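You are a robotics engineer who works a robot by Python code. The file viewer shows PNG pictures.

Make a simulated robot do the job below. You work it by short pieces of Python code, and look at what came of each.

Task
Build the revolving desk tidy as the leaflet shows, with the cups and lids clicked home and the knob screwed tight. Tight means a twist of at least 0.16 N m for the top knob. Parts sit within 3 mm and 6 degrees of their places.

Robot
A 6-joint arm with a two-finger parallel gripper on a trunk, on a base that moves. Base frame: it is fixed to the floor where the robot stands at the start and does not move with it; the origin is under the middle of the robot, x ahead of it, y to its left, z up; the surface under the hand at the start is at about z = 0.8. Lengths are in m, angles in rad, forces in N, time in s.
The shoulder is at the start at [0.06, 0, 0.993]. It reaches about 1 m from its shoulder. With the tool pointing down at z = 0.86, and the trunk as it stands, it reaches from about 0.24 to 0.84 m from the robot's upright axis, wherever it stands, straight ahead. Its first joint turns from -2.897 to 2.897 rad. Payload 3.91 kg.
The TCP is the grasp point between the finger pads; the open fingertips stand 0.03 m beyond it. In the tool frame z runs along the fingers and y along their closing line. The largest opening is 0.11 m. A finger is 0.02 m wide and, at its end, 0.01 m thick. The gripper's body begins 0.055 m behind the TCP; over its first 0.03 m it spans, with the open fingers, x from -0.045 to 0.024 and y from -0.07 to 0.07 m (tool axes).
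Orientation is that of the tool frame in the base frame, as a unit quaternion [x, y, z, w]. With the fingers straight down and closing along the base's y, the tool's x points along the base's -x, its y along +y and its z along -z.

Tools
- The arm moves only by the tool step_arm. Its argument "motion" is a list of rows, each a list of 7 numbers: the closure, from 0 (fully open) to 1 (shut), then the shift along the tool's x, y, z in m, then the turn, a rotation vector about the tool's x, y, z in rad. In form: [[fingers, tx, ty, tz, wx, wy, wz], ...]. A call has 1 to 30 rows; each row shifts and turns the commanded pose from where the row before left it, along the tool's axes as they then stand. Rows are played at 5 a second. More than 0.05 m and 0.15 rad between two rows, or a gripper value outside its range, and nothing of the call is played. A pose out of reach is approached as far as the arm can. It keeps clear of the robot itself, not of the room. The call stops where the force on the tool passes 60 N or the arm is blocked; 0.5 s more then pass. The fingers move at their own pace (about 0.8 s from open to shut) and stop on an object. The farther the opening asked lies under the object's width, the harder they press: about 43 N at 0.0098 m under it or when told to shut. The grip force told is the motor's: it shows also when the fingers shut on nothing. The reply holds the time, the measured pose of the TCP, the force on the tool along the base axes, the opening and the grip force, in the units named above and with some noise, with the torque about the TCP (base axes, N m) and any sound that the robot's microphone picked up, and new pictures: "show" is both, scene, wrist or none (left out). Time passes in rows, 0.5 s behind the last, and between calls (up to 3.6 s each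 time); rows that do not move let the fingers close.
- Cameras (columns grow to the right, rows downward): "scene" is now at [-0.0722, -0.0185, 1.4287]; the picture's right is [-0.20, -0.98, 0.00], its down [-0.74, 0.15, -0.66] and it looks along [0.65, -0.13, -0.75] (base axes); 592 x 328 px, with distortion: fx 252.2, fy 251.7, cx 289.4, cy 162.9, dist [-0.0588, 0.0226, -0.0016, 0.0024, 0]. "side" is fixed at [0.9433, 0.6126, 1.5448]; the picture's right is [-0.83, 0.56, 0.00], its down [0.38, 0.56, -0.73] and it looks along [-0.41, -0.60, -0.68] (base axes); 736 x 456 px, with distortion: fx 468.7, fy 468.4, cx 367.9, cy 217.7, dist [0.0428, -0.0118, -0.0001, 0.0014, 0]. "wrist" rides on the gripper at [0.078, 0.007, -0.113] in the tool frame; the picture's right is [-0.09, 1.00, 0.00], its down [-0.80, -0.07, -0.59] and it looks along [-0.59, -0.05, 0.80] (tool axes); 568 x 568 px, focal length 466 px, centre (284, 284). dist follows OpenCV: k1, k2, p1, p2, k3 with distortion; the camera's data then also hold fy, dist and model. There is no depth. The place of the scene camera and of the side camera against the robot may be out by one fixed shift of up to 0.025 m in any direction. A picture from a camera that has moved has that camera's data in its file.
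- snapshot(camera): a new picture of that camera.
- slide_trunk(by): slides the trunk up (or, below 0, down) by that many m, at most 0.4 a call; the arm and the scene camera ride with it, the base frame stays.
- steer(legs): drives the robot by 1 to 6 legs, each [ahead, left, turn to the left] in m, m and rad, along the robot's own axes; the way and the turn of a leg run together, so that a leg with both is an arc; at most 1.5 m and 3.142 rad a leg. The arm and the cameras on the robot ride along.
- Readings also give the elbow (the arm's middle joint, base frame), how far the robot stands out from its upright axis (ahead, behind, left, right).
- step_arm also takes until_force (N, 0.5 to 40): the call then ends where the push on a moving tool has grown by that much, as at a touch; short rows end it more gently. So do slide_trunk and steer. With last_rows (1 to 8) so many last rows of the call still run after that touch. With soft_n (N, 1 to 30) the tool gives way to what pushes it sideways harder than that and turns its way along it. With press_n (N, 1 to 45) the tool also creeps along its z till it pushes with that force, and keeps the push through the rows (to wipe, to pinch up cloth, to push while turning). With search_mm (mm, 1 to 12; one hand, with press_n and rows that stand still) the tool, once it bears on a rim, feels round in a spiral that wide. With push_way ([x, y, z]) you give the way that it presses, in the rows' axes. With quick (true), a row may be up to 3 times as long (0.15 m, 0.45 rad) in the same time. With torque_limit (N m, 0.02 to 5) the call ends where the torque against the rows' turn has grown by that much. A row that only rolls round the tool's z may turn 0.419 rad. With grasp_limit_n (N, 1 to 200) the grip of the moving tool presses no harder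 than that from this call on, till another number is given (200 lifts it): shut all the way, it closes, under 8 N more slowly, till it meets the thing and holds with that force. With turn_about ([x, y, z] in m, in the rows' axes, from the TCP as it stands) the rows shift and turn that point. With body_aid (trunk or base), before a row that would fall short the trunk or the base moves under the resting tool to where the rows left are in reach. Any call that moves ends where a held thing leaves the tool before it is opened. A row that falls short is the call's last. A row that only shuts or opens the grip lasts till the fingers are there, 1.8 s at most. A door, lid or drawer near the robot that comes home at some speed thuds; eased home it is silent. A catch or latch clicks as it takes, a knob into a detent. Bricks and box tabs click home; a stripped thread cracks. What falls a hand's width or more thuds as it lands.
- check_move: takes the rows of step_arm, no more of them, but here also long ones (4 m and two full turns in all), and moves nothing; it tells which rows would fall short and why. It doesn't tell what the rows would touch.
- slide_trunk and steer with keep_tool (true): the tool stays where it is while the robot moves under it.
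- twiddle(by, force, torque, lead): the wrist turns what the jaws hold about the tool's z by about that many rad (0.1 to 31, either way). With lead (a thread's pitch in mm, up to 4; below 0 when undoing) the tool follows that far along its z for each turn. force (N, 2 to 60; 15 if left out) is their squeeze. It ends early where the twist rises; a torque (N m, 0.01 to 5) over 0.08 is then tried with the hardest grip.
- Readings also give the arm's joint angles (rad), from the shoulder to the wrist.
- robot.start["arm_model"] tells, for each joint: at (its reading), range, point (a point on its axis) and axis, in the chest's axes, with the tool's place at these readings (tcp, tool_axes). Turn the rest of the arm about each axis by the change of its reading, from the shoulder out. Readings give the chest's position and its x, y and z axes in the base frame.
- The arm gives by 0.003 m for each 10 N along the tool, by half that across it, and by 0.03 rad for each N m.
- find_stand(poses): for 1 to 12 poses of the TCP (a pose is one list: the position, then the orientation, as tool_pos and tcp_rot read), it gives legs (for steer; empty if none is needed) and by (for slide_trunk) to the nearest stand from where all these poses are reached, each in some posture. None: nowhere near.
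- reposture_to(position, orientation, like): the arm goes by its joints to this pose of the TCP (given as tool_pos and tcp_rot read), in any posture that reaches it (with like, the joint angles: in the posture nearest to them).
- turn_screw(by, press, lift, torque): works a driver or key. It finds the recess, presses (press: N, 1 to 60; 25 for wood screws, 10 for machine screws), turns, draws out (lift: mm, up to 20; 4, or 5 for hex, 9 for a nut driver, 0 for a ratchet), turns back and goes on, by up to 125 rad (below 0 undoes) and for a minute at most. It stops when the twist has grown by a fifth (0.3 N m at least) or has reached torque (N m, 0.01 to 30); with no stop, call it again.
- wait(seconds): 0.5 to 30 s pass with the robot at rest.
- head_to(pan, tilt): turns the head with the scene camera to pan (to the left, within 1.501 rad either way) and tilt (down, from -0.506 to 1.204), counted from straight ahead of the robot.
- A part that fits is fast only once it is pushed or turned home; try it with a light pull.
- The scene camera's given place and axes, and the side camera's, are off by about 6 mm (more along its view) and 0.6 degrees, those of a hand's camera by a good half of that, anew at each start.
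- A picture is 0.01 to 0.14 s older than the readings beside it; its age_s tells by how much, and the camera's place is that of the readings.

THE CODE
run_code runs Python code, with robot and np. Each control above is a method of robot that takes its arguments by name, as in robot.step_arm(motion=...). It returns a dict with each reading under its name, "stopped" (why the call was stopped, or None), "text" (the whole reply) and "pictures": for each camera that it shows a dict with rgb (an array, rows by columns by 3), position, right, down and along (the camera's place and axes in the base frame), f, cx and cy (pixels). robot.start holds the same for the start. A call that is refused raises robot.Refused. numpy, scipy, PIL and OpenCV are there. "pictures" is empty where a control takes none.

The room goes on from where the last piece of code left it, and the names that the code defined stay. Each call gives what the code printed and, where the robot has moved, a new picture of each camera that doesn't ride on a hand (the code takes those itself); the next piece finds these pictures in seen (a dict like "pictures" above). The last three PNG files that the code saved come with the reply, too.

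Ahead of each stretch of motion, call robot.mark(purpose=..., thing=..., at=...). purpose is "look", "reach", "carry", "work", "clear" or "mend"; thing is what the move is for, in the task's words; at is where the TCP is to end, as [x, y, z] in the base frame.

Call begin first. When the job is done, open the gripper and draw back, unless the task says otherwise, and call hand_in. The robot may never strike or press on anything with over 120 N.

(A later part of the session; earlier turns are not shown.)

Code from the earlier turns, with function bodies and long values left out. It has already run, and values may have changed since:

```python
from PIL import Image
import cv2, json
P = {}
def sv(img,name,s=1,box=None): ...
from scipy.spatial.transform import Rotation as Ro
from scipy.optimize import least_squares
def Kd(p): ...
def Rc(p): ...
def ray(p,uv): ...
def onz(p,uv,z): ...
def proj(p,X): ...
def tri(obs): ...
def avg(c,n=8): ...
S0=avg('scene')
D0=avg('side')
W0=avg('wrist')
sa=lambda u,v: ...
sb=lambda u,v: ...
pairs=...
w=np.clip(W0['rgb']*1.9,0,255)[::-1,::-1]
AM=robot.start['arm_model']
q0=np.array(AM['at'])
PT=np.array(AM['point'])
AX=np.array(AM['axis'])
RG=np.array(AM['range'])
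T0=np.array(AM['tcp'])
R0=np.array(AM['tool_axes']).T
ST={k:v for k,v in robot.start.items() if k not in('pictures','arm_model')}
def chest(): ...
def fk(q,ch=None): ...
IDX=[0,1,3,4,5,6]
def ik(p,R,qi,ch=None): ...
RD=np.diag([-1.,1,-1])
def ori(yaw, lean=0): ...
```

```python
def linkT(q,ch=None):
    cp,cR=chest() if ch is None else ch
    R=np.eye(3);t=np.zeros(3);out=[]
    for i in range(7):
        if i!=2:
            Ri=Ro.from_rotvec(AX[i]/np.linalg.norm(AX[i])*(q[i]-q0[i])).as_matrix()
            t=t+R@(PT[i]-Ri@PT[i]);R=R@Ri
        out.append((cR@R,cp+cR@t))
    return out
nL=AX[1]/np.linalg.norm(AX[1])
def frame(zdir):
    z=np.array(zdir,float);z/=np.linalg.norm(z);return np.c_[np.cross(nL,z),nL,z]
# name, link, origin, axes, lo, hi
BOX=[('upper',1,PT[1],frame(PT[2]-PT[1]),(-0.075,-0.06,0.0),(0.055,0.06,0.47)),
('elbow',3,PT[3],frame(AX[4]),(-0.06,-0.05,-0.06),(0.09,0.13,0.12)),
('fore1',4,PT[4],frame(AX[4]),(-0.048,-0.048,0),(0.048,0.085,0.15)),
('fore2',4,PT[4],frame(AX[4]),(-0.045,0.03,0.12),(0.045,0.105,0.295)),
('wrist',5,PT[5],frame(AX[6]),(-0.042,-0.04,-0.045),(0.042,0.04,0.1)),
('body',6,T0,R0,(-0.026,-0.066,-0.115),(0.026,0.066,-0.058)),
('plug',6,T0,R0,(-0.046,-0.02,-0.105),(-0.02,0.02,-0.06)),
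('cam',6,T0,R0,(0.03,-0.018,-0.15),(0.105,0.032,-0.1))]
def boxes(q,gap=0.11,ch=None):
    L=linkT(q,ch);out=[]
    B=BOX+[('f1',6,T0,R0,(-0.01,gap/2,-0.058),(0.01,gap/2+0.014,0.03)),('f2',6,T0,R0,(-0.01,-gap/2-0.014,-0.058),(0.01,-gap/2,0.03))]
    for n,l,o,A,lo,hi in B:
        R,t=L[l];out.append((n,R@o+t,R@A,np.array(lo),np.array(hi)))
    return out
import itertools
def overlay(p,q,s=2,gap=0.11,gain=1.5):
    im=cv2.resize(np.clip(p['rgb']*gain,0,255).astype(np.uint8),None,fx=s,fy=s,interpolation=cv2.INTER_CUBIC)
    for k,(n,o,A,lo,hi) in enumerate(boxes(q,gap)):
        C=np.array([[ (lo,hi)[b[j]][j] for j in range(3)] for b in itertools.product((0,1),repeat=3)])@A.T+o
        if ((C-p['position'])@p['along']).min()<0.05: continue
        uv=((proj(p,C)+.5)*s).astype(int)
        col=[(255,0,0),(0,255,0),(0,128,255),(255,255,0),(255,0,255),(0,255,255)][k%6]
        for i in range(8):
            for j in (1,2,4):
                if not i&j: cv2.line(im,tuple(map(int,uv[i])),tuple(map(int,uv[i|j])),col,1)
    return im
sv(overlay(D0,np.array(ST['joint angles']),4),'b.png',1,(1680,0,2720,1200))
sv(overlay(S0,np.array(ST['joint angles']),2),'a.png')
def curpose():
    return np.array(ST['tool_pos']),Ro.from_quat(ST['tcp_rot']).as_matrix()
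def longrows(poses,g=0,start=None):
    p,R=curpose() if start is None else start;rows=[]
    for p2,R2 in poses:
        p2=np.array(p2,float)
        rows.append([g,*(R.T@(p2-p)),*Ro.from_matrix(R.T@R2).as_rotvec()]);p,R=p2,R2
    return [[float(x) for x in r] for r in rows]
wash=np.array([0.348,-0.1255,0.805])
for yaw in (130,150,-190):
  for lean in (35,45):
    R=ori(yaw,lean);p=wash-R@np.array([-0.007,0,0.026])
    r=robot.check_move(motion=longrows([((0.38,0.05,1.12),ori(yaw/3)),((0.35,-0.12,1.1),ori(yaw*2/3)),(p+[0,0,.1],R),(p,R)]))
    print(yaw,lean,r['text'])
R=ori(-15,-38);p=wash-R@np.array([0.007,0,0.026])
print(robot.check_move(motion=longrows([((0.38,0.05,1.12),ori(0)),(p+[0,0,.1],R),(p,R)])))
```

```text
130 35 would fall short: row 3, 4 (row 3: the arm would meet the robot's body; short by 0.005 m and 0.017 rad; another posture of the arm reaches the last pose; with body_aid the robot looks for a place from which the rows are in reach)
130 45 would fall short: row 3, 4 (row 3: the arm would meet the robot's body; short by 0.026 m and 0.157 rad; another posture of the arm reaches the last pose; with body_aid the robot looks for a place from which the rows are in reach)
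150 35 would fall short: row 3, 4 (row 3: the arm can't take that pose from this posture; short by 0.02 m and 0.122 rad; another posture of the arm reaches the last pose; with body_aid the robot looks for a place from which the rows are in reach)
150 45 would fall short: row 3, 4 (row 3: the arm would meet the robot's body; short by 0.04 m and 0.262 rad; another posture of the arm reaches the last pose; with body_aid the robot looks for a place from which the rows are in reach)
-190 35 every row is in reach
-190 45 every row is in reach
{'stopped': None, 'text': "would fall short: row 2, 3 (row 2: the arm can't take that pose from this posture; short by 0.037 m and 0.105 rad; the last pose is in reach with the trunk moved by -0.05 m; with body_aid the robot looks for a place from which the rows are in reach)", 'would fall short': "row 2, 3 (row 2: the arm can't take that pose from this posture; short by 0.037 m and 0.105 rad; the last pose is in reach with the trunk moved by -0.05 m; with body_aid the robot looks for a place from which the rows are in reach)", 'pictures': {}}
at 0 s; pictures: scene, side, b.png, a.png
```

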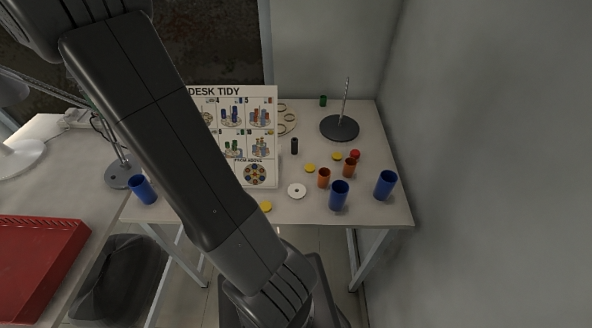

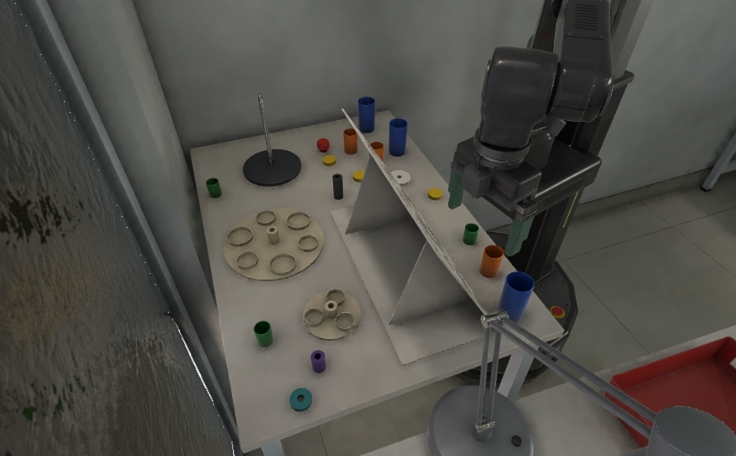

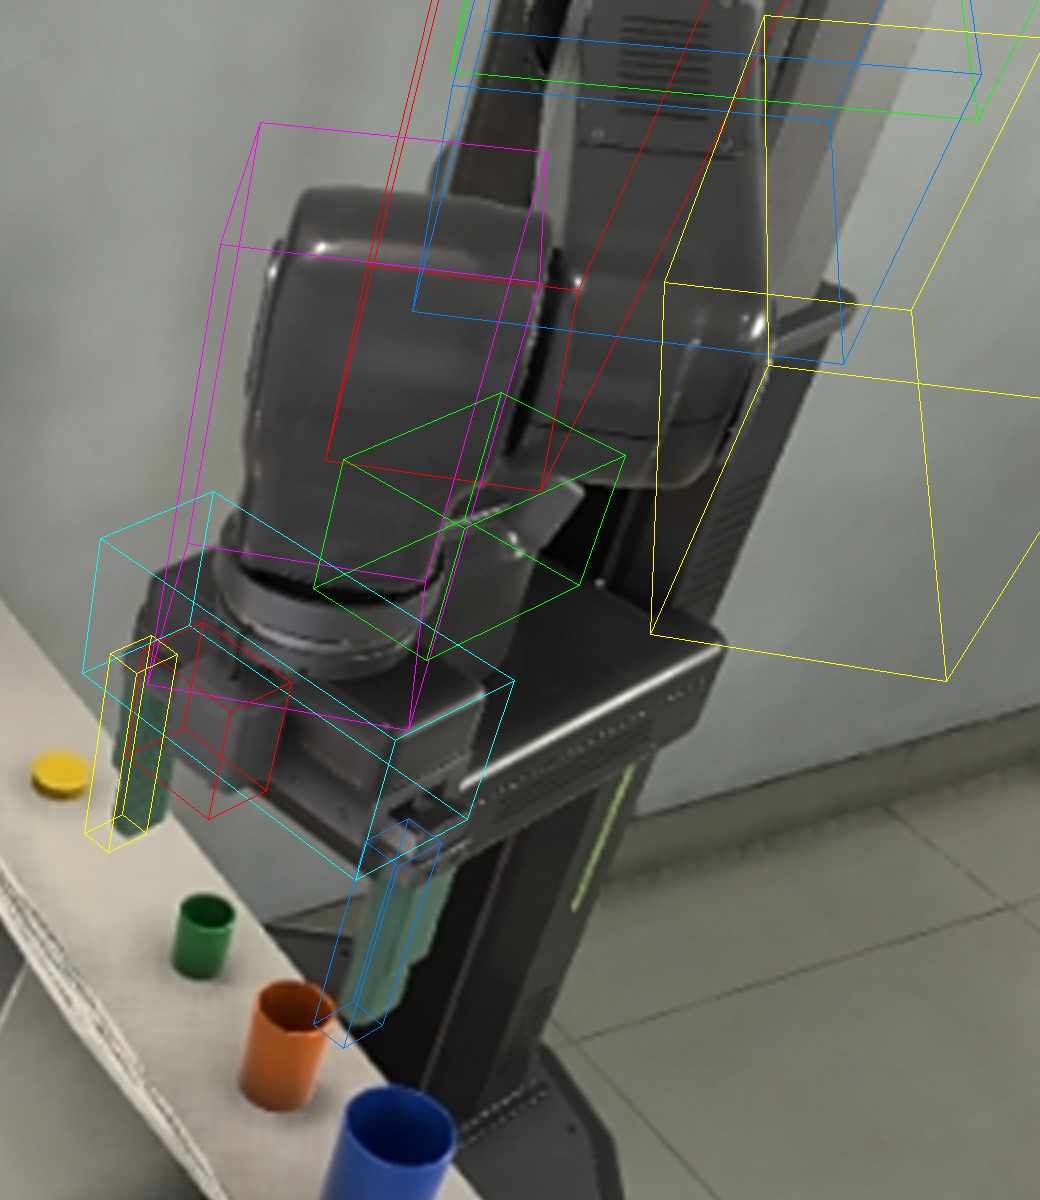

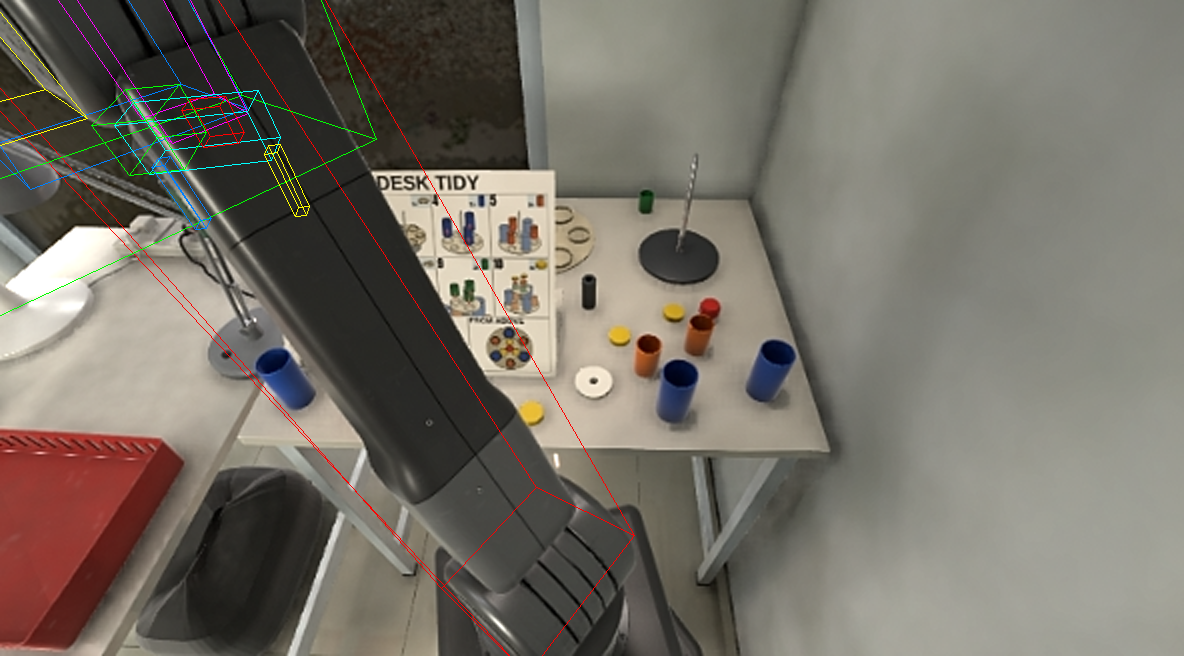

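```python
BOX[0]=('upper',1,PT[1],frame(PT[2]-PT[1]),(-0.075,-0.05,0.0),(0.055,0.05,0.47))
BOX[1]=('elbow',3,PT[3],frame(AX[4]),(-0.06,-0.05,-0.06),(0.09,0.11,0.12))
BOX[2]=('fore1',4,PT[4],frame(AX[4]),(-0.045,-0.045,0),(0.045,0.07,0.15))
BOX[3]=('fore2',4,PT[4],frame(AX[4]),(-0.037,0.02,0.12),(0.037,0.078,0.287))
BOX[4]=('wrist',5,PT[5],frame(AX[6]),(-0.038,-0.04,-0.038),(0.038,0.036,0.1))
ef=np.array([0.9726,-0.2325,0]);el=np.array([0.2325,0.9726,0]);ez=np.array([0,0,1.])
def quad(o,a,b,st=0.012):
    na=max(2,int(np.linalg.norm(a)/st)+1);nb=max(2,int(np.linalg.norm(b)/st)+1)
    u,v=np.meshgrid(np.linspace(0,1,na),np.linspace(0,1,nb))
    return np.array(o)+u.reshape(-1,1)*a+v.reshape(-1,1)*b
def cyl(x,y,r,z0,z1):
    a=np.linspace(0,2*np.pi,max(8,int(r*2*np.pi/0.005)),endpoint=False);zz=np.linspace(z0,z1,max(2,int((z1-z0)/0.006)))
    return np.array([[x+r*np.cos(t),y+r*np.sin(t),z] for t in a for z in zz])
LB=np.array([0.373,-0.075,0.803]);LT=np.array([0.518,-0.108,1.065])
ENV={'leaf':quad(LB,LT-LB,el*0.425,0.008),
'rib1':np.array([LB+el*0.085+(LT-LB)*0.78*s+ef*(1-s)*0.19*t for s in np.linspace(0,1,20) for t in np.linspace(0,1,15)]),
'rib2':np.array([LB+el*0.34+(LT-LB)*0.78*s+ef*(1-s)*0.19*t for s in np.linspace(0,1,20) for t in np.linspace(0,1,15)]),
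'wallR':quad(np.array([0.171,-0.414,0.8])-el*0.02-ef*0.3,ef*0.92,ez*0.8,0.025),
'wallB':quad(np.array([0.743,-0.552,0.8])+ef*0.02,el*1.1,ez*0.8,0.025),
'lamp':np.r_[cyl(0.6535,0.4367,0.025,1.05,1.13),cyl(0.6,0.44,0.04,0.8,1.05)],
'rod':cyl(0.597,-0.343,0.005,0.81,1.015),'base':cyl(0.597,-0.343,0.072,0.8,0.815)}
OBJ={'blue1':(0.281,-0.2235,0.025,0.09),'blue2':(0.286,-0.365,0.025,0.09),'blue3':(0.4165,0.316,0.025,0.09),
'or1':(0.364,-0.212,0.019,0.06),'or2':(0.383,-0.299,0.019,0.06),'or3':(0.383,0.23,0.019,0.06),
'g1':(0.7556,-0.326,0.015,0.04),'g2':(0.354,0.142,0.015,0.04),'g3':(0.831,0.119,0.015,0.04),
'black':(0.512,-0.154,0.011,0.062),'purple':(0.778,0.219,0.011,0.035),'teal':(0.832,0.254,0.017,0.008),'knob':(0.443,-0.343,0.017,0.028),
'y1':(0.315,-0.026,0.017,0.01),'y2':(0.431,-0.189,0.017,0.01),'y3':(0.459,-0.287,0.017,0.01)}
for k,(x,y,r,h) in OBJ.items(): ENV[k]=cyl(x,y,r,0.8,0.8+h)
def clearance(q,gap,ch=None,skip=()):
    res={}
    for n,o,A,lo,hi in boxes(q,gap,ch):
        for k,Pn in ENV.items():
            if k in skip: continue
            L=(Pn-o)@A
            d=np.linalg.norm(np.maximum(0,np.maximum(lo-L,L-hi)),axis=1).min()
            res[(n,k)]=d
    return res
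# state vector: x,y,z,yaw,lean,gap
CUR=np.array([0.5247,0.2894,1.0746,0,0,0.11])
def pose(s): return np.array(s[:3],float),ori(s[3],s[4])
def plan(wps,v=0.045,w=0.14,blend=0.35,start=None,ease=(True,True),acc=0.45):
    W=[np.array(CUR if start is None else start,float)]+[np.array(x,float) for x in wps]
    bl=blend if np.ndim(blend) else [blend]*len(W)
    D=[W[0]]
    for i in range(1,len(W)-1):
        b=bl[i-1]; b=(b,b) if np.ndim(b)==0 else b
        a=W[i]+(W[i-1]-W[i])*b[0];c=W[i]+(W[i+1]-W[i])*b[1]
        D+=list(np.linspace(D[-1],a,30)[1:])
        D+=[(1-t)**2*a+2*t*(1-t)*W[i]+t*t*c for t in np.linspace(0,1,30)[1:]]
    D+=list(np.linspace(D[-1],W[-1],30)[1:]);D=np.array(D)
    dd=np.diff(D,axis=0)
    c=np.maximum(np.linalg.norm(dd[:,:3],axis=1)/v,np.radians(np.hypot(dd[:,3],dd[:,4]))/w)+1e-9
    s=np.r_[0,np.cumsum(c)]
    n=1
    while True:
        i=np.arange(n);sp=np.ones(n)
        if ease[0]: sp=np.minimum(sp,acc*(i+0.8))
        if ease[1]: sp=np.minimum(sp,acc*(n-1-i+0.6))
        if sp.sum()>=s[-1]: break
        n+=1
    t=np.cumsum(sp)/sp.sum()*s[-1]
    return np.array([np.interp(t,s,D[:,j]) for j in range(6)]).T
def rows_of(path,start=None):
    p,R=pose(CUR if start is None else start);rows=[]
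    for s in path:
        p2,R2=pose(s)
        rows.append([float(np.clip(1-s[5]/0.11,0,1)),*map(float,R.T@(p2-p)),*map(float,Ro.from_matrix(R.T@R2).as_rotvec())]);p,R=p2,R2
    return rows
def check(path,q=None,ch=None,skip=(),thr=0.03,gap=None,verbose=True):
    q=np.array(ST['joint angles']) if q is None else q
    best={};Q=[];emax=0
    for i,s in enumerate(path):
        q,e=ik(*pose(s),q,ch);Q.append(q);emax=max(emax,e)
        for k,d in clearance(q,s[5] if gap is None else gap,ch,skip).items():
            if d<thr and d<best.get(k,(9,))[0]: best[k]=(round(float(d),3),i)
    Q=np.array(Q)
    m=np.minimum(Q-RG[:,0],RG[:,1]-Q).min(0)
    if verbose:
        print('rows',len(path),'ikerr %.4f'%emax,'limit margin',m[IDX].round(2),'maxdq',(np.abs(np.diff(Q,axis=0)).max(0)[IDX].round(2) if len(Q)>1 else 0),'min|q5| %.2f'%np.abs(Q[:,5]).min())
        print(' qend',q.round(2),' near:',sorted(best.items(),key=lambda x:x[1][0])[:10])
    return q
LOG=[]
def upd(r):
    for k in r:
        if k not in('pictures',): ST[k]=r[k]
    LOG.append({k:v for k,v in r.items() if k!='pictures'})
STD=('clock','tool_pos','tcp_rot','ft_force','moment','finger_gap','gripper_force','joint angles','elbow','trunk travel','robot x, y','stands out','chest','head pan')
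def brief(r):
    p,R=curpose();pc,Rcm=pose(CUR)
    extra=[l for l in r['text'].split('\n') if not l.startswith(STD)]
    print('t',r['clock'],'pos',p,'err(mm)',((p-pc)*1e3).round(1),'rot(deg)',np.degrees(Ro.from_matrix(R@Rcm.T).as_rotvec()).round(2),'F',r['ft_force'],'M',r['moment'],'gap',r['finger_gap'],'gf',r['gripper_force'],'stop',r['stopped'],extra)
def run(path,**kw):
    global CUR
    path=np.array(path,float)
    nch=int(np.ceil(len(path)/30))
    for part in np.array_split(path,nch):
        r=robot.step_arm(motion=rows_of(part),**kw);upd(r);CUR=part[-1].copy();brief(r)
        if r['stopped']: break
    return r
# finger outline in tool frame
pt,Rt=curpose()
for uv,y in [((665,287),.055),((655,355),.055),((727,502),.055),((185,323),-.055),((207,385),-.055),((140,540),-.055)]:
    v=Rt.T@ray(W0,(uv[0]/1.5,uv[1]/1.5));o=np.array([0.078,0.007,-0.113])
    print(uv,o+v*(y-o[1])/v[1])
print(Rt.T@(W0['position']-pt))
print([robot.snapshot(camera='wrist')['pictures']['wrist']['position'] for i in range(3)])
YW,LN=-187,47
gp=wash-ori(YW,LN)@np.array([-0.007,0,0.026])
path=plan([(0.36,0.05,1.10,-75,8,0.09),(*(gp+[-0.01,0.01,0.17]),YW+15,LN-5,0.07),(*(gp+[0,0,0.075]),YW,LN,0.068)],w=0.148,blend=0.45)
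q=check(path)
print(robot.check_move(motion=rows_of(path[:30]))['text'])
rod=np.array([0.597,-0.343,1.015])
for yw in (-187,-170,-160):
    off=-ori(yw,LN)@np.array([-0.007,0,0.026])
    p2=plan([(*gp,YW,LN,0.068),(*(gp+[0,0,0.2]),YW,LN,0.05),(*(rod+off+[0,0,0.03]),yw,LN,0.05),(*(rod+off+[0,0,-0.196]),yw,LN,0.05)],start=path[-1],blend=0.01)
    check(p2,q)
```

```text
(665, 287) [0.0039 0.055  0.0341]
(655, 355) [-0.0149  0.055   0.0354]
(727, 502) [-0.016   0.055  -0.0163]
(185, 323) [ 0.0067 -0.055   0.0301]
(207, 385) [-0.0108 -0.055   0.0309]
(140, 540) [-0.012  -0.055  -0.0203]
[ 0.0786  0.0072 -0.1153]
[array([0.4461, 0.2964, 1.1899]), array([0.4461, 0.2964, 1.1899]), array([0.4461, 0.2964, 1.1899])]
rows 25 ikerr 0.0000 limit margin [2.02 1.4  0.32 0.92 0.58 1.16] maxdq [0.13 0.17 0.08 0.45 0.12 0.53] min|q5| 0.46
 qend [0.84 0.35 0.   2.33 1.94 0.54 0.61]  near: [(('f1', 'or1'), (0.029, 24))]
every row is in reach
rows 21 ikerr 0.0000 limit margin [1.9  1.18 0.26 0.59 1.21 0.58] maxdq [0.2  0.29 0.13 0.53 0.2  0.71] min|q5| 0.32
 qend [0.68 0.88 0.   1.42 1.32 0.41 1.44]  near: [(('cam', 'rod'), (0.011, 19)), (('body', 'blue1'), (0.014, 2)), (('f1', 'or1'), (0.019, 1)), (('f2', 'leaf'), (0.02, 2)), (('f1', 'rod'), (0.02, 15)), (('f2', 'rod'), (0.02, 15))]
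rows 21 ikerr 0.0000 limit margin [1.9  1.13 0.26 0.59 1.11 0.58] maxdq [0.2  0.29 0.15 0.53 0.2  0.71] min|q5| 0.32
 qend [0.73 0.93 0.   1.32 1.16 0.68 1.37]  near: [(('cam', 'rod'), (0.011, 19)), (('body', 'blue1'), (0.014, 2)), (('f1', 'or1'), (0.019, 1)), (('f2', 'leaf'), (0.02, 2)), (('f1', 'rod'), (0.02, 15)), (('f2', 'rod'), (0.02, 15))]
rows 21 ikerr 0.0000 limit margin [1.9  1.1  0.26 0.59 0.93 0.57] maxdq [0.2  0.29 0.16 0.53 0.2  0.71] min|q5| 0.32
 qend [0.75 0.96 0.   1.24 1.07 0.84 1.33]  near: [(('cam', 'rod'), (0.011, 19)), (('body', 'blue1'), (0.014, 2)), (('f1', 'or1'), (0.019, 1)), (('f2', 'leaf'), (0.02, 2)), (('f1', 'rod'), (0.02, 15)), (('f2', 'rod'), (0.02, 15))]
at 0 s; pictures: scene, side
```

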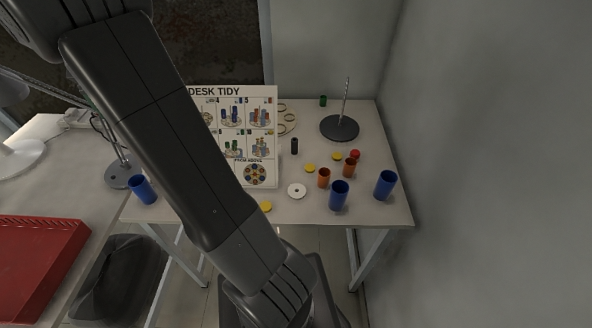

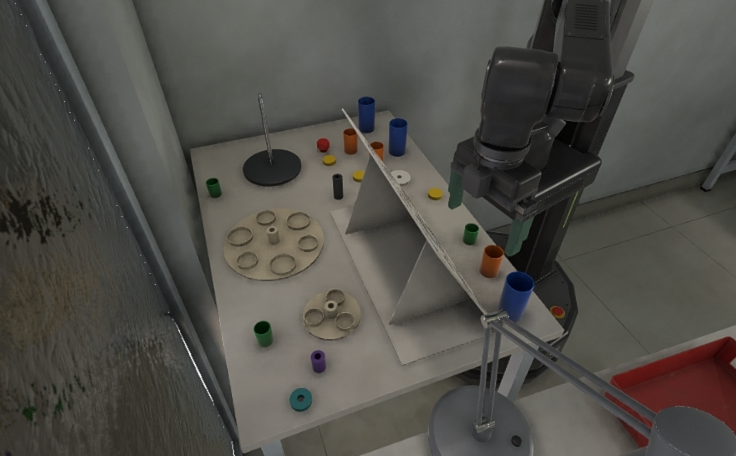

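```python
robot.mark(purpose='reach',thing='white washer',at=[float(x) for x in gp])
r=run(path)
PICS={'W0':W0}
def look(name,n=6):
    p=avg('wrist',n);p['st']=dict(ST);p['cur']=CUR.copy();PICS[name]=p
    pt,Rt=curpose()
    print('cam in tool',Rt.T@(p['position']-pt),'along',Rt.T@p['along'],'fk-tool',(fk(np.array(ST['joint angles']))[0]-pt)*1e3)
    return p
w=look('W1');sv(np.clip(w['rgb']*1.5,0,255),'a.png',2)
print(r['text'])
```

```text
t 5.5 pos [ 0.3329 -0.1266  0.9039] err(mm) [-1.  -2.8  1. ] rot(deg) [-0.07  0.03 -0.03] F [0.6, 0.0, -0.5] M [0.01, 0.02, -0.01] gap 0.0688 gf 0.0 stop None ["joints allow a turn about the tool's z of: [2.269, -3.665]"]
cam in tool [ 0.079   0.0069 -0.1134] along [-0.5946 -0.0498  0.8025] fk-tool [-0.4775 -1.2671  0.5864]
clock: 5.5
tool_pos: [0.3329, -0.1266, 0.9039]
tcp_rot: [0.916, -0.056, 0.398, 0.025]
ft_force: [0.6, 0.0, -0.5]
moment: [0.01, 0.02, -0.01]
finger_gap: 0.0688
gripper_force: 0.0
joint angles: [0.843, 0.34, 0.0, 2.323, 1.916, 0.536, 0.632]
elbow: [0.1282, -0.069, 1.4136]
joints allow a turn about the tool's z of: [2.269, -3.665]
trunk travel left (down, up): [-0.408, 0.132]
robot x, y, heading: [0.0018, -0.0009, -0.001]
stands out: [0.367, 0.28, 0.28, 0.28]
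chest position: [-0.0002, -0.0012, 0.9931]
chest axes: [[1.0, 0.0, -0.0001], [0.0, 1.0, 0.0005], [0.0001, -0.0005, 1.0]]
head pan, tilt: [-0.204, 0.85]
at 6 s; pictures: scene, side, a.png
```

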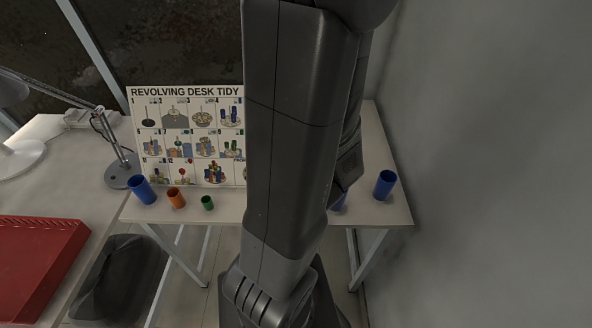

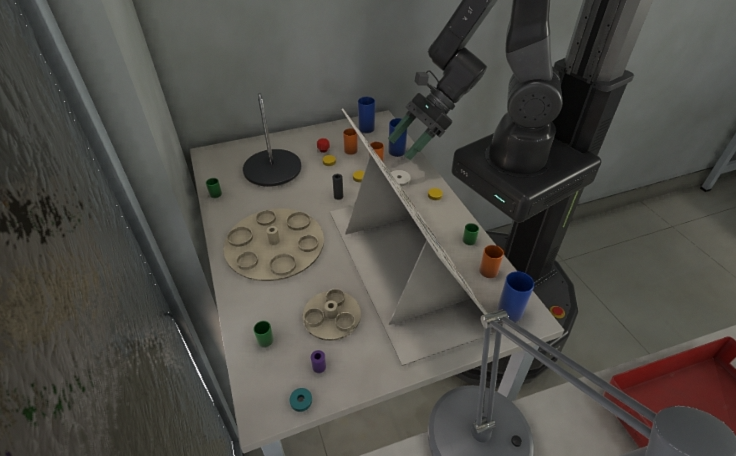

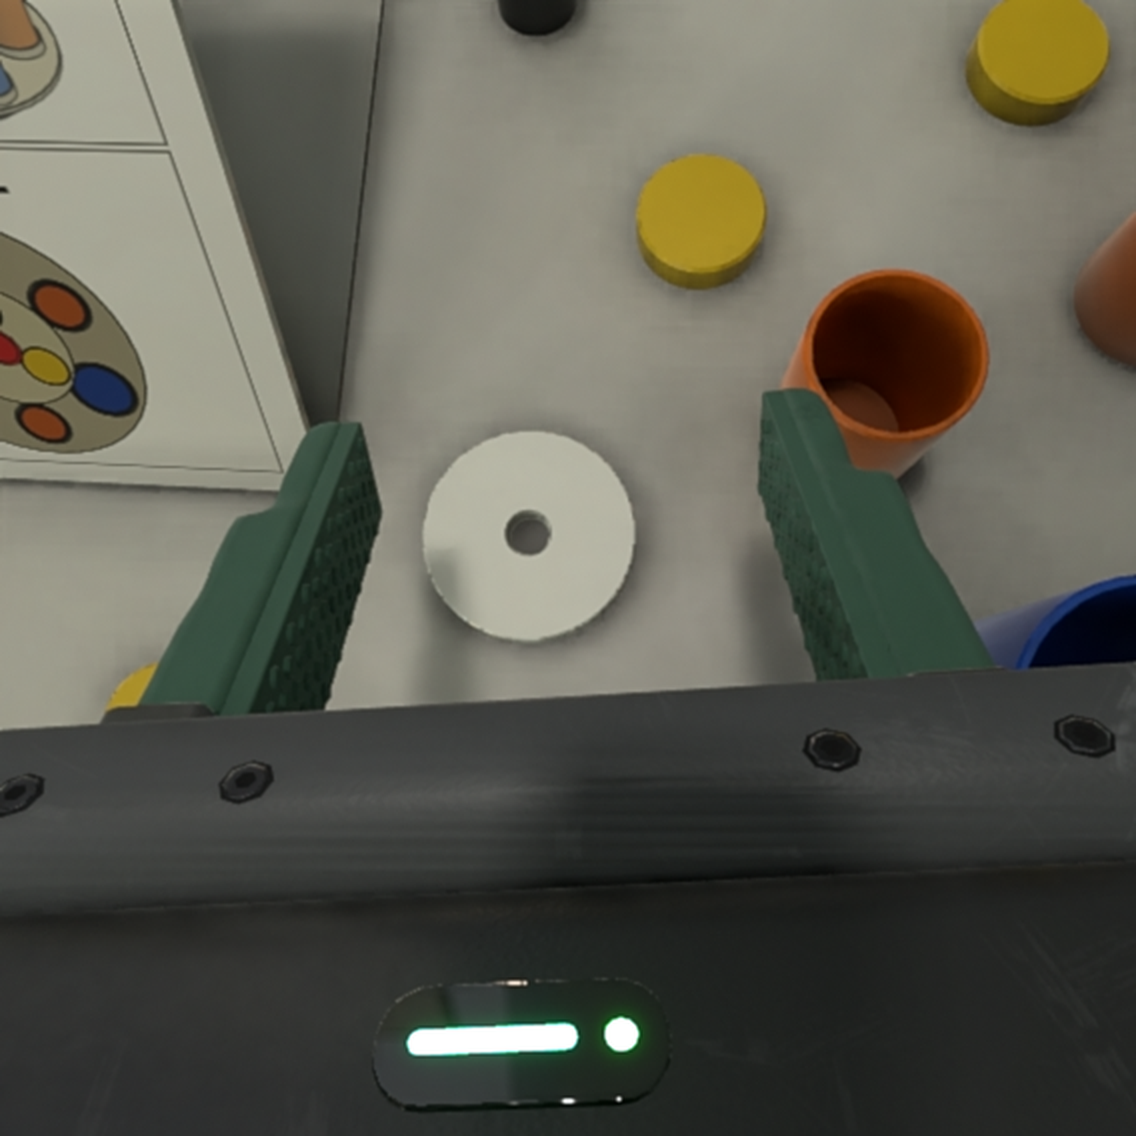

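```python
S1=avg('scene');D1=avg('side')
sv(np.clip(S1['rgb']*1.4,0,255),'a.png',9,(120,80,250,215))
def crops(items,name,s=8,half=24,gain=1.8):
    tiles=[]
    for p,(u,v) in items:
        u=int(round(u));v=int(round(v))
        im=np.clip(p['rgb']*gain,0,255).astype(np.uint8)
        im=cv2.copyMakeBorder(im,half,half,half,half,cv2.BORDER_CONSTANT)[v:v+2*half,u:u+2*half]
        im=cv2.resize(im,None,fx=s,fy=s,interpolation=cv2.INTER_CUBIC)
        cv2.putText(im,f'{u-half},{v-half}',(2,14),0,0.5,(255,255,0),1)
        tiles.append(im)
    n=int(np.ceil(np.sqrt(len(tiles))))
    while len(tiles)%n: tiles.append(np.zeros_like(tiles[0]))
    sv(np.vstack([np.hstack(tiles[i:i+n]) for i in range(0,len(tiles),n)]),name)
W1=PICS['W1']
crops([(W0,(128,237)),(W0,(445,215)),(W1,(180,235)),(W1,(385,220))],'b.png',8,36)
sv(overlay(D1,np.array(ST['joint angles']),5,0.068),'c.png',1,(1750,0,2750,1100))
RCT=ori(YW,LN).T@Rc(W1).T
print(RCT, RD.T@Rc(W0).T)
```

```text
[[-0.0854 -0.7992 -0.5949]
 [ 0.9963 -0.0704 -0.0485]
 [-0.0031 -0.5969  0.8023]] [[-0.0881 -0.8006 -0.5927]
 [ 0.9961 -0.0707 -0.0526]
 [ 0.0002 -0.5951  0.8037]]
at 6 s; pictures: a.png, b.png, c.png
```

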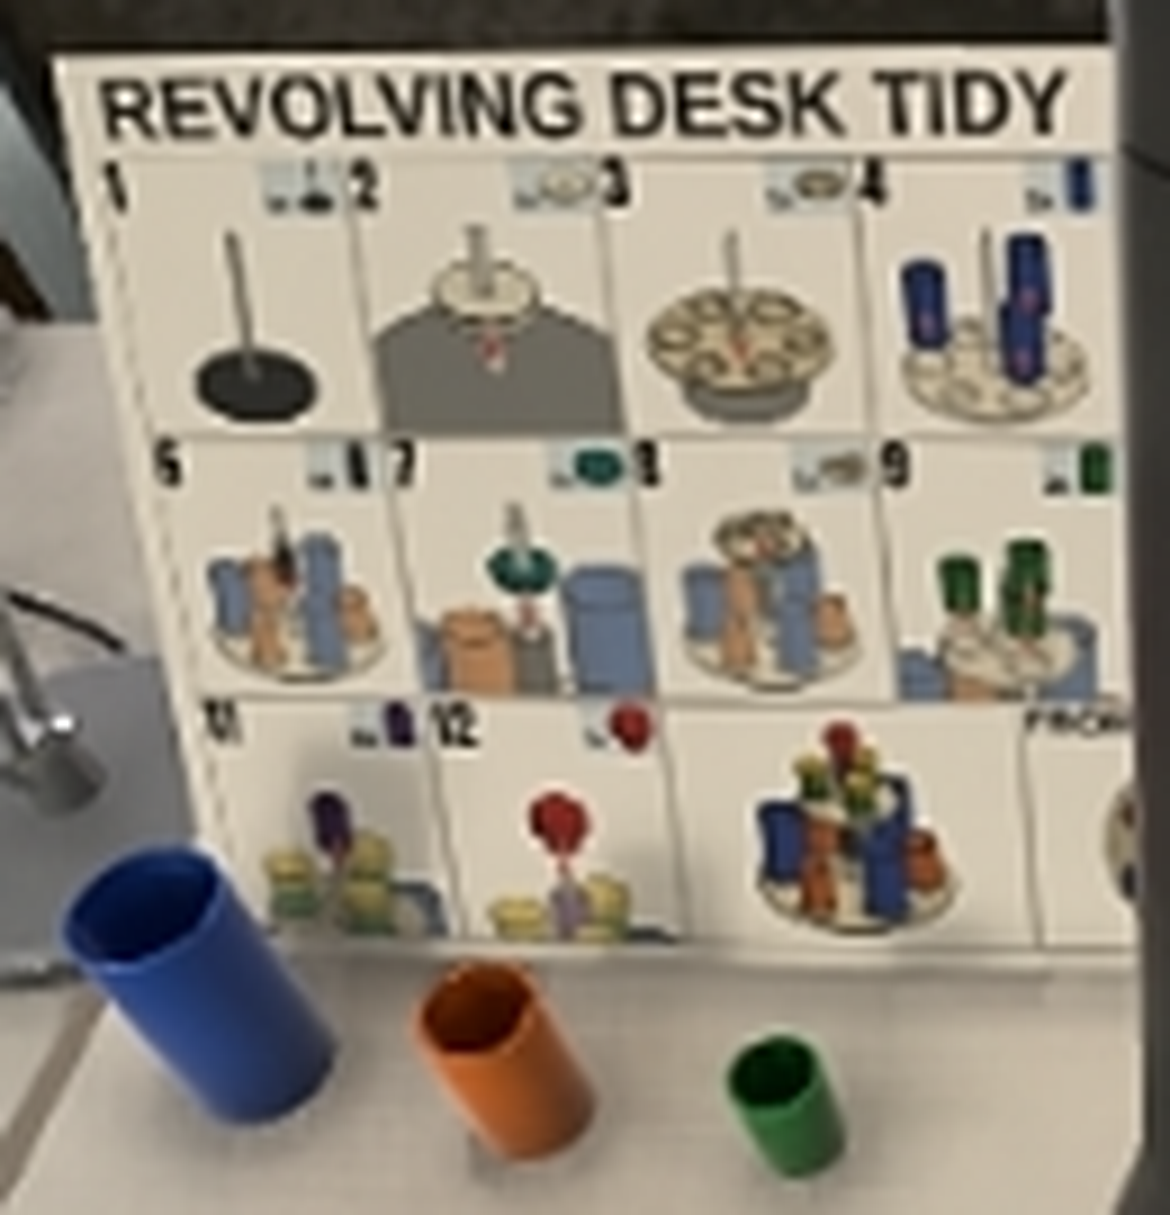

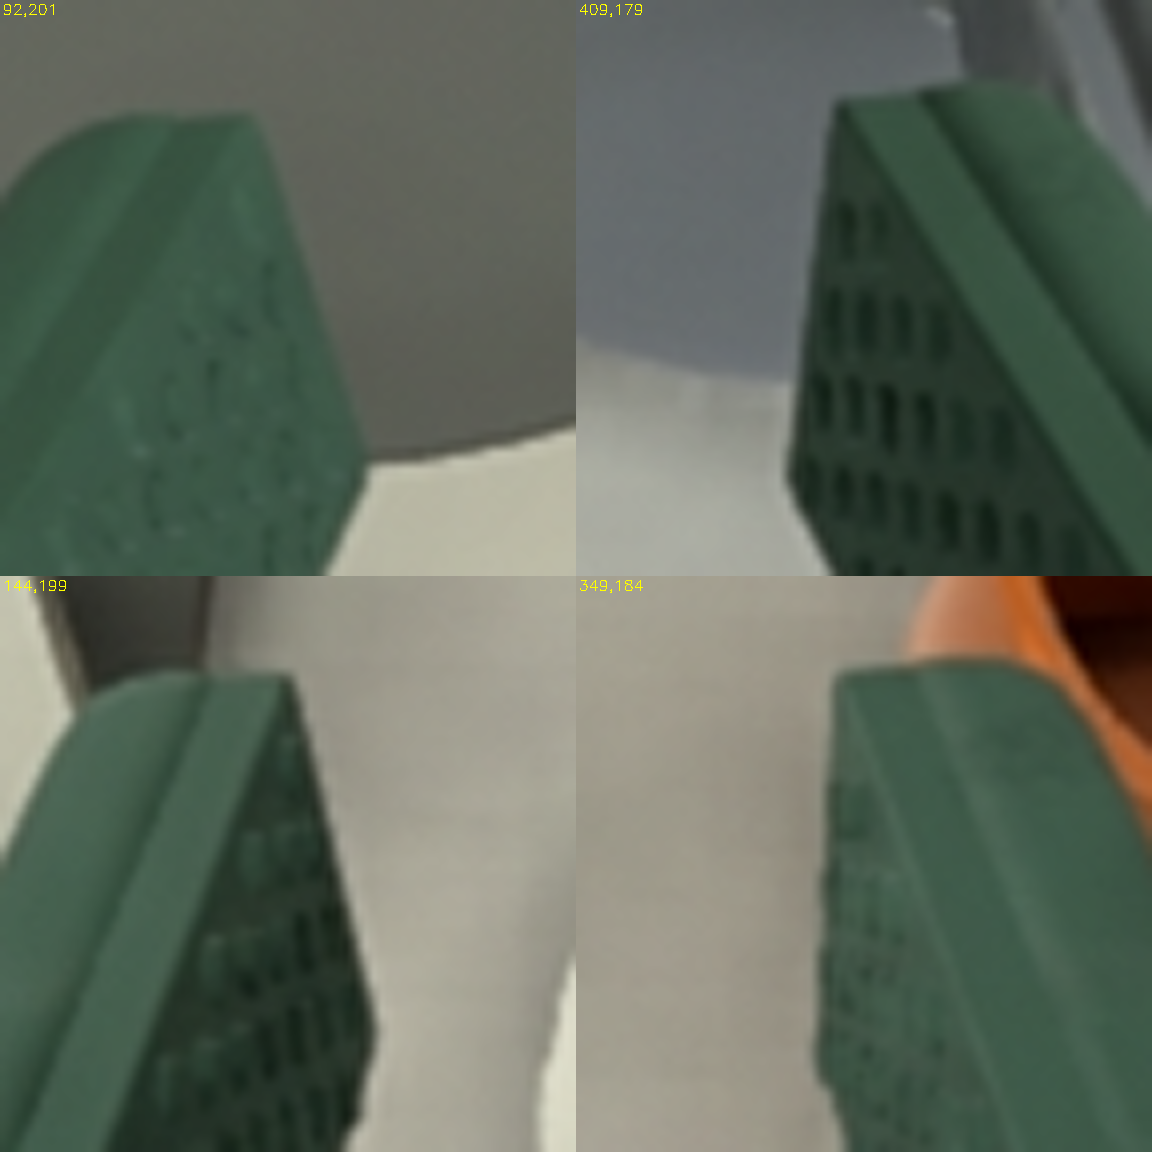

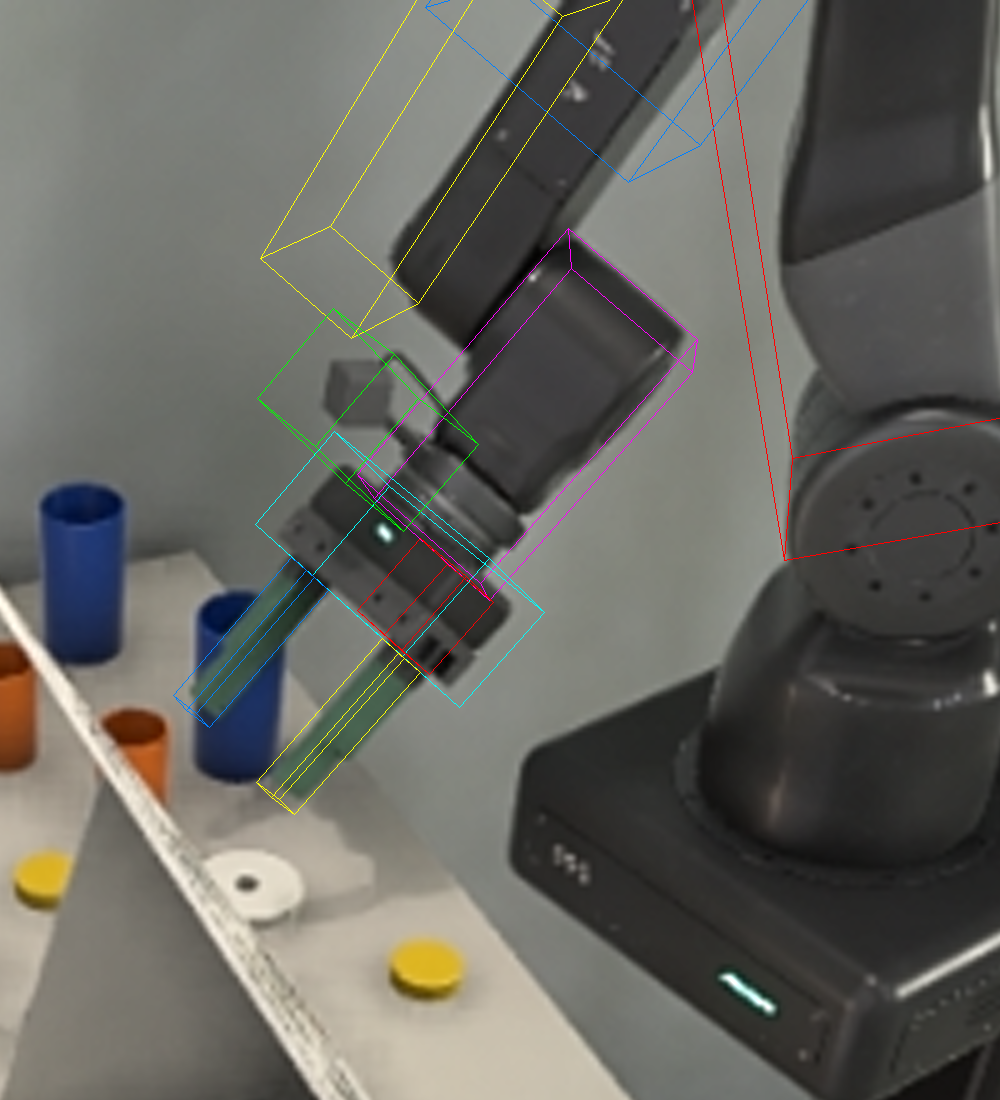

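```python
BOX[2]=('fore1',4,PT[4],frame(AX[4]),(-0.045,-0.045,0),(0.045,0.06,0.15))
BOX[3]=('fore2',4,PT[4],frame(AX[4]),(-0.037,0.0,0.12),(0.037,0.062,0.285))
BOX[7]=('cam',6,T0,R0,(0.03,-0.012,-0.15),(0.1,0.026,-0.102))
FO=[(0.11,-1,1,(123.5,214.9)),(0.11,-1,-1,(137.9,260.1)),(0.11,1,1,(440.75,191.1)),(0.11,1,-1,(434.6,238.25)),
(0.0685,-1,1,(180.0,210.9)),(0.0685,-1,-1,(191.0,255.9)),(0.0685,1,1,(380.75,195.9)),(0.0685,1,-1,(378.0,242.1))]
RCT=Ro.from_matrix([ori(YW,LN).T@Rc(W1).T,RD.T@Rc(W0).T]).mean().as_matrix()
PCT=np.array([0.0784,0.007,-0.1134])
def ffit(x):
    R=Ro.from_rotvec(x[:3]).as_matrix()@RCT;o=PCT+x[3:6];res=[]
    for g,sy,sx,uv in FO:
        Y=R.T@(np.array([sx*x[6],sy*(g/2+x[8]),x[7]])-o)
        res+=list((Y[:2]/Y[2]*466.5+284-uv)/0.4)
    return np.r_[res,x[:3]/0.005,x[3:6]/0.003,(x[6]-0.01)/0.002,(x[7]-0.03)/0.001,x[8]/0.001]
s=least_squares(ffit,np.r_[np.zeros(6),0.01,0.03,0]);print(s.x,s.fun.round(1));print(np.sqrt(np.diag(np.linalg.inv(s.jac.T@s.jac))))
CAL=s.x[:6].copy()
def toolof(p):
    R=Rc(p).T@RCT.T;return p['position']-R@PCT,R
def cw(p,cal=None):
    cal=CAL if cal is None else cal
    t,R=toolof(p);M=R@Ro.from_rotvec(cal[:3]).as_matrix()@RCT
    o=dict(p);o['position']=t+R@(PCT+cal[3:6]);o['right'],o['down'],o['along']=M.T;return o
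from scipy.ndimage import map_coordinates, gaussian_filter
def circ(c,a): return np.c_[c[0]+c[3]*np.cos(a),c[1]+c[3]*np.sin(a),np.full(len(a),c[2])]
def edges(p,uv,nrm,rng=3,sign=0,minstr=2.0):
    im=p['rgb'].astype(float);t=np.arange(-rng,rng+.01,0.25)
    pts=uv[:,None,:]+nrm[:,None,:]*t[None,:,None]
    pr=np.stack([map_coordinates(gaussian_filter(im[...,k],0.6),[pts[...,1],pts[...,0]],order=3,mode='nearest') for k in range(3)],-1)
    g=np.gradient(pr,0.25,axis=1);m=np.linalg.norm(g,axis=2)
    if sign: m=m*(np.sign(g.sum(2))==sign)
    i=m.argmax(1);st=m.max(1)
    ok=(i>0)&(i<len(t)-1)&(st>minstr)&(uv.min(1)>3)&(uv[:,0]<im.shape[1]-4)&(uv[:,1]<im.shape[0]-4)
    i=np.clip(i,1,len(t)-2);ar=np.arange(len(i))
    a,b,c=m[ar,i-1],m[ar,i],m[ar,i+1];d=np.clip(0.5*(a-c)/(a-2*b+c-1e-9),-.5,.5)
    return (uv+nrm*(t[i]+d*0.25)[:,None])[ok]
def cedges(p,c,rng=3,sign=0,arc=None,n=90,mask=None):
    a=np.linspace(0,2*np.pi,n,endpoint=False)
    uv=proj(p,circ(c,a));tg=proj(p,circ(c,a+1e-3))-uv;nr=np.c_[tg[:,1],-tg[:,0]];nr/=np.linalg.norm(nr,axis=1)[:,None]
    ce=proj(p,np.array(c[:3]));nr*=np.sign(((uv-ce)*nr).sum(1))[:,None]
    if arc is not None:  # picture angles: 0 right, 90 up
        an=np.degrees(np.arctan2(-(uv-ce)[:,1],(uv-ce)[:,0]));k=np.zeros(n,bool)
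        for lo,hi in arc: k|=((an-lo)%360)<=(hi-lo)
        uv,nr=uv[k],nr[k]
    return edges(p,uv,nr,rng,sign)
def cres(p,c,E):
    X=onz(p,E,c[2]);d=X[:,:2]-c[:2];a=np.arctan2(d[:,1],d[:,0])
    uv=proj(p,circ(c,a));tg=proj(p,circ(c,a+1e-3))-uv;nr=np.c_[tg[:,1],-tg[:,0]];nr/=np.linalg.norm(nr,axis=1)[:,None]
    return ((E-uv)*nr).sum(1)
DRAW=[]
def fitc(p,c,fix='z',rngs=(6,3,1.5),sign=0,arc=None,name=''):
    c=np.array(c,float);fr={'z':[0,1,3],'r':[0,1,2],'zr':[0,1]}[fix]
    for rng in rngs:
        E=cedges(p,c,rng,sign,arc)
        def f(x):
            cc=c.copy();cc[fr]=x;return cres(p,cc,E)
        s=least_squares(f,c[fr],loss='cauchy',f_scale=max(0.3,rng/5),x_scale=1e-3);c[fr]=s.x
    print(name,c.round(5).tolist(),'n',len(E),'med %.2f'%np.median(np.abs(s.fun)),'inl %.2f'%(np.abs(s.fun)<0.6).mean())
    DRAW.append((c.copy(),E));return c,E[np.abs(s.fun)<0.8]
def guess(p,uv,rpx,z,s=2):
    uv=(np.array(uv)+.5)/s-.5;X=onz(p,uv,z);return np.r_[X,rpx/s*((X-p['position'])@p['along'])/p['f']]
def show(p,name='a.png',s=2,box=None,gain=1.6,circles=(),pts=()):
    im=cv2.resize(np.clip(p['rgb']*gain,0,255).astype(np.uint8),None,fx=s,fy=s,interpolation=cv2.INTER_CUBIC)
    for c,E in DRAW+[(c,[]) for c in circles]:
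        for u in proj(p,circ(c,np.linspace(0,6.283,60))): cv2.circle(im,tuple(int(x) for x in (u+.5)*s),1,(255,0,255) if len(E) else (0,255,255),-1)
    for X in pts: cv2.drawMarker(im,tuple(int(x) for x in (proj(p,np.array(X))+.5)*s),(255,0,0),cv2.MARKER_CROSS,12,1)
    DRAW.clear()
    sv(im,name,1,None if box is None else [int(b*s) for b in box])
c1=cw(W1)
cW,E1=fitc(c1,guess(c1,(529,534),105,0.805),name='washer')
cH,E2=fitc(c1,guess(c1,(528,532),23,0.805),rngs=(2,1),name='hole')
cO,E3=fitc(c1,guess(c1,(896,353),91,0.86),rngs=(3,2,1),name='or1 outer')
cY,E4=fitc(c1,guess(c1,(702,213),64,0.81),rngs=(3,2,1),name='y2')
show(c1)
print(toolof(W1),CUR)
```

```text
[ 0.0004  0.0004 -0.0031  0.0058  0.0008 -0.005   0.0096  0.0306  0.0011] [-0.6  1.  -0.6 -1.  -0.2 -0.3  0.2  0.3  0.9  0.   0.5 -0.1 -1.  -0.8  0.9  0.8  0.1  0.1 -0.6  1.9  0.3 -1.7 -0.2  0.6  1.1]
[0.0035 0.0046 0.0021 0.0008 0.0007 0.0012 0.0001 0.001  0.0002]
washer [0.36081, -0.11537, 0.805, 0.02838] n 90 med 0.14 inl 0.97
hole [0.36099, -0.11554, 0.805, 0.00617] n 84 med 0.10 inl 0.99
or1 outer [0.37064, -0.20077, 0.86, 0.01903] n 78 med 0.12 inl 0.97
y2 [0.43923, -0.17827, 0.81, 0.01772] n 79 med 0.06 inl 0.97
(array([ 0.3332, -0.1266,  0.9044]), array([[ 0.678 , -0.1221,  0.7249],
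       [-0.0819, -0.9925, -0.0905],
       [ 0.7305,  0.002 , -0.6829]])) [   0.3339   -0.1238    0.9029 -187.       47.        0.068 ]
at 6 s; pictures: a.png
```

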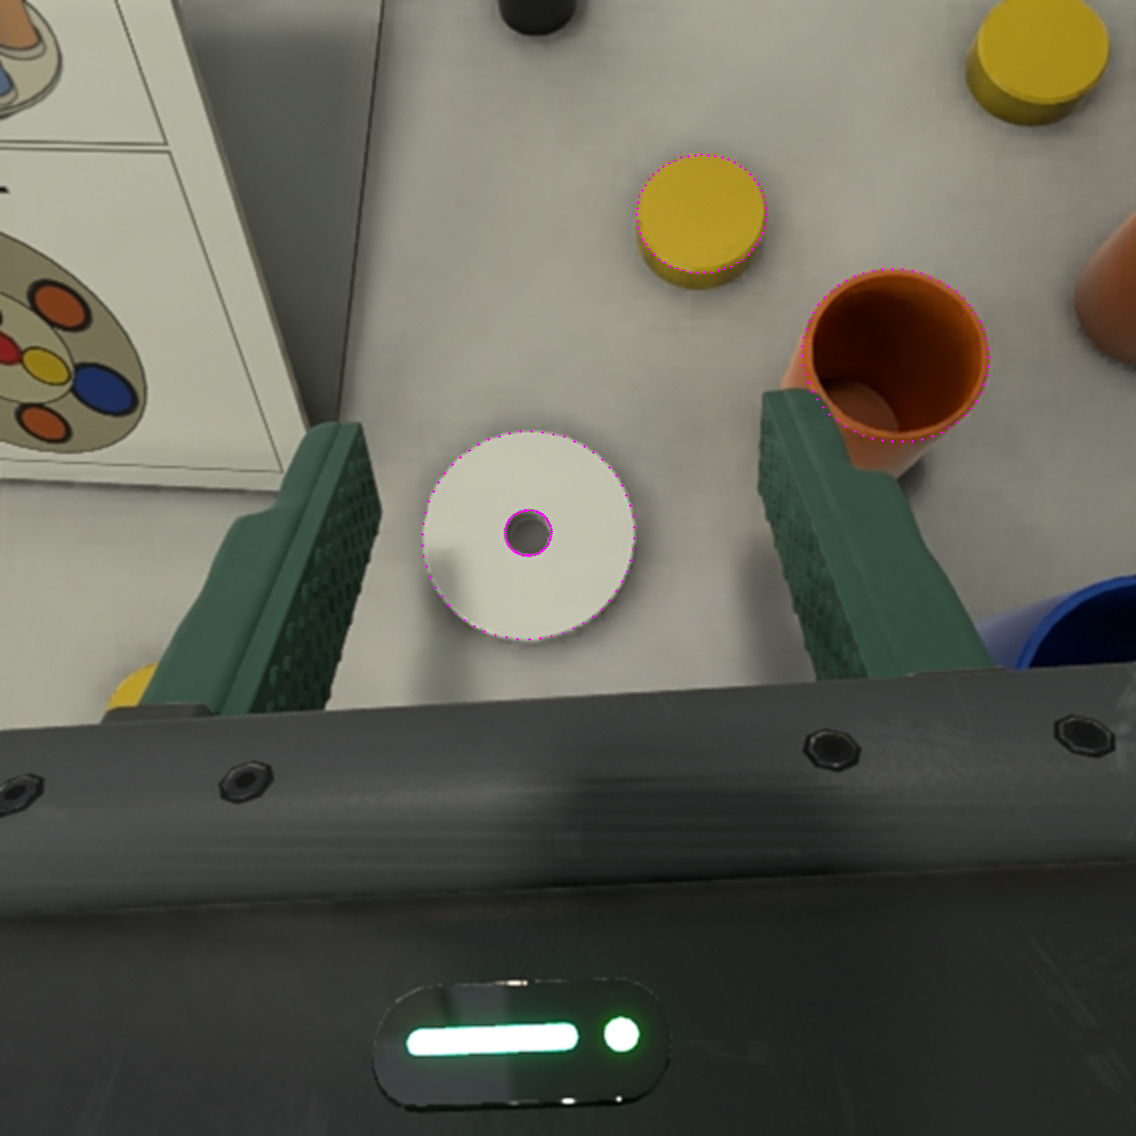

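```python
for k in ENV: ENV[k]=ENV[k]+[0.009,0.010,0]
print('leaf corner',onz(c1,(169,246),0.803))
def sync(p):
    CUR[:3]=toolof(p)[0]
sync(W1)
R=ori(YW,LN)
gp=np.array([cW[0],cW[1],0.8])-R@np.array([-0.0095,0,0.03])
print(gp)
path=plan([(*(gp+[0,0,0.04]),YW,LN,0.068),(*(gp+[0,0,0.01]),YW,LN,0.068)],v=0.03)
check(np.r_[path,[[*gp,YW,LN,0.068]]])
robot.mark(purpose='reach',thing='white washer',at=[float(x) for x in gp])
r=run(path)
W2=look('W2');c2=cw(W2)
cW2,E1b=fitc(c2,cW,name='washer');cH2,E2b=fitc(c2,cH,rngs=(4,2,1),name='hole');cY2,E4b=fitc(c2,cY,name='y2')
show(c2);print(toolof(W2)[0],CUR)
```

```text
leaf corner [ 0.3825 -0.0662  0.803 ]
[ 0.3455 -0.1135  0.8274]
rows 6 ikerr 0.0000 limit margin [1.97 1.21 0.25 0.43 1.11 2.48] maxdq [0.02 0.14 0.03 0.16 0.11 0.21] min|q5| 0.56
 qend [ 0.9   0.85  0.    2.4   2.43  0.9  -0.1 ]  near: [(('f2', 'leaf'), (0.008, 5)), (('body', 'blue1'), (0.015, 3)), (('f1', 'or1'), (0.017, 1)), (('f1', 'blue1'), (0.026, 0))]
t 7.3 pos [ 0.344  -0.1141  0.8375] err(mm) [-1.5 -0.6  0.1] rot(deg) [-0.11 -0.01  0.07] F [0.5, -0.1, 0.6] M [0.02, 0.02, -0.02] gap 0.0688 gf 0.0 stop None ["joints allow a turn about the tool's z of: [2.967, -2.967]"]
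cam in tool [ 0.0778  0.0074 -0.1139] along [-0.5917 -0.0545  0.8043] fk-tool [-1.4817 -1.8427 -0.4139]
washer [0.3606, -0.11517, 0.805, 0.0285] n 90 med 0.27 inl 0.76
hole [0.36067, -0.1153, 0.805, 0.00633] n 83 med 0.08 inl 0.92
y2 [0.43872, -0.17791, 0.81, 0.0177] n 71 med 0.10 inl 0.99
[ 0.3436 -0.1139  0.8375] [   0.3455   -0.1135    0.8374 -187.       47.        0.068 ]
at 7 s; pictures: scene, side, a.png
```

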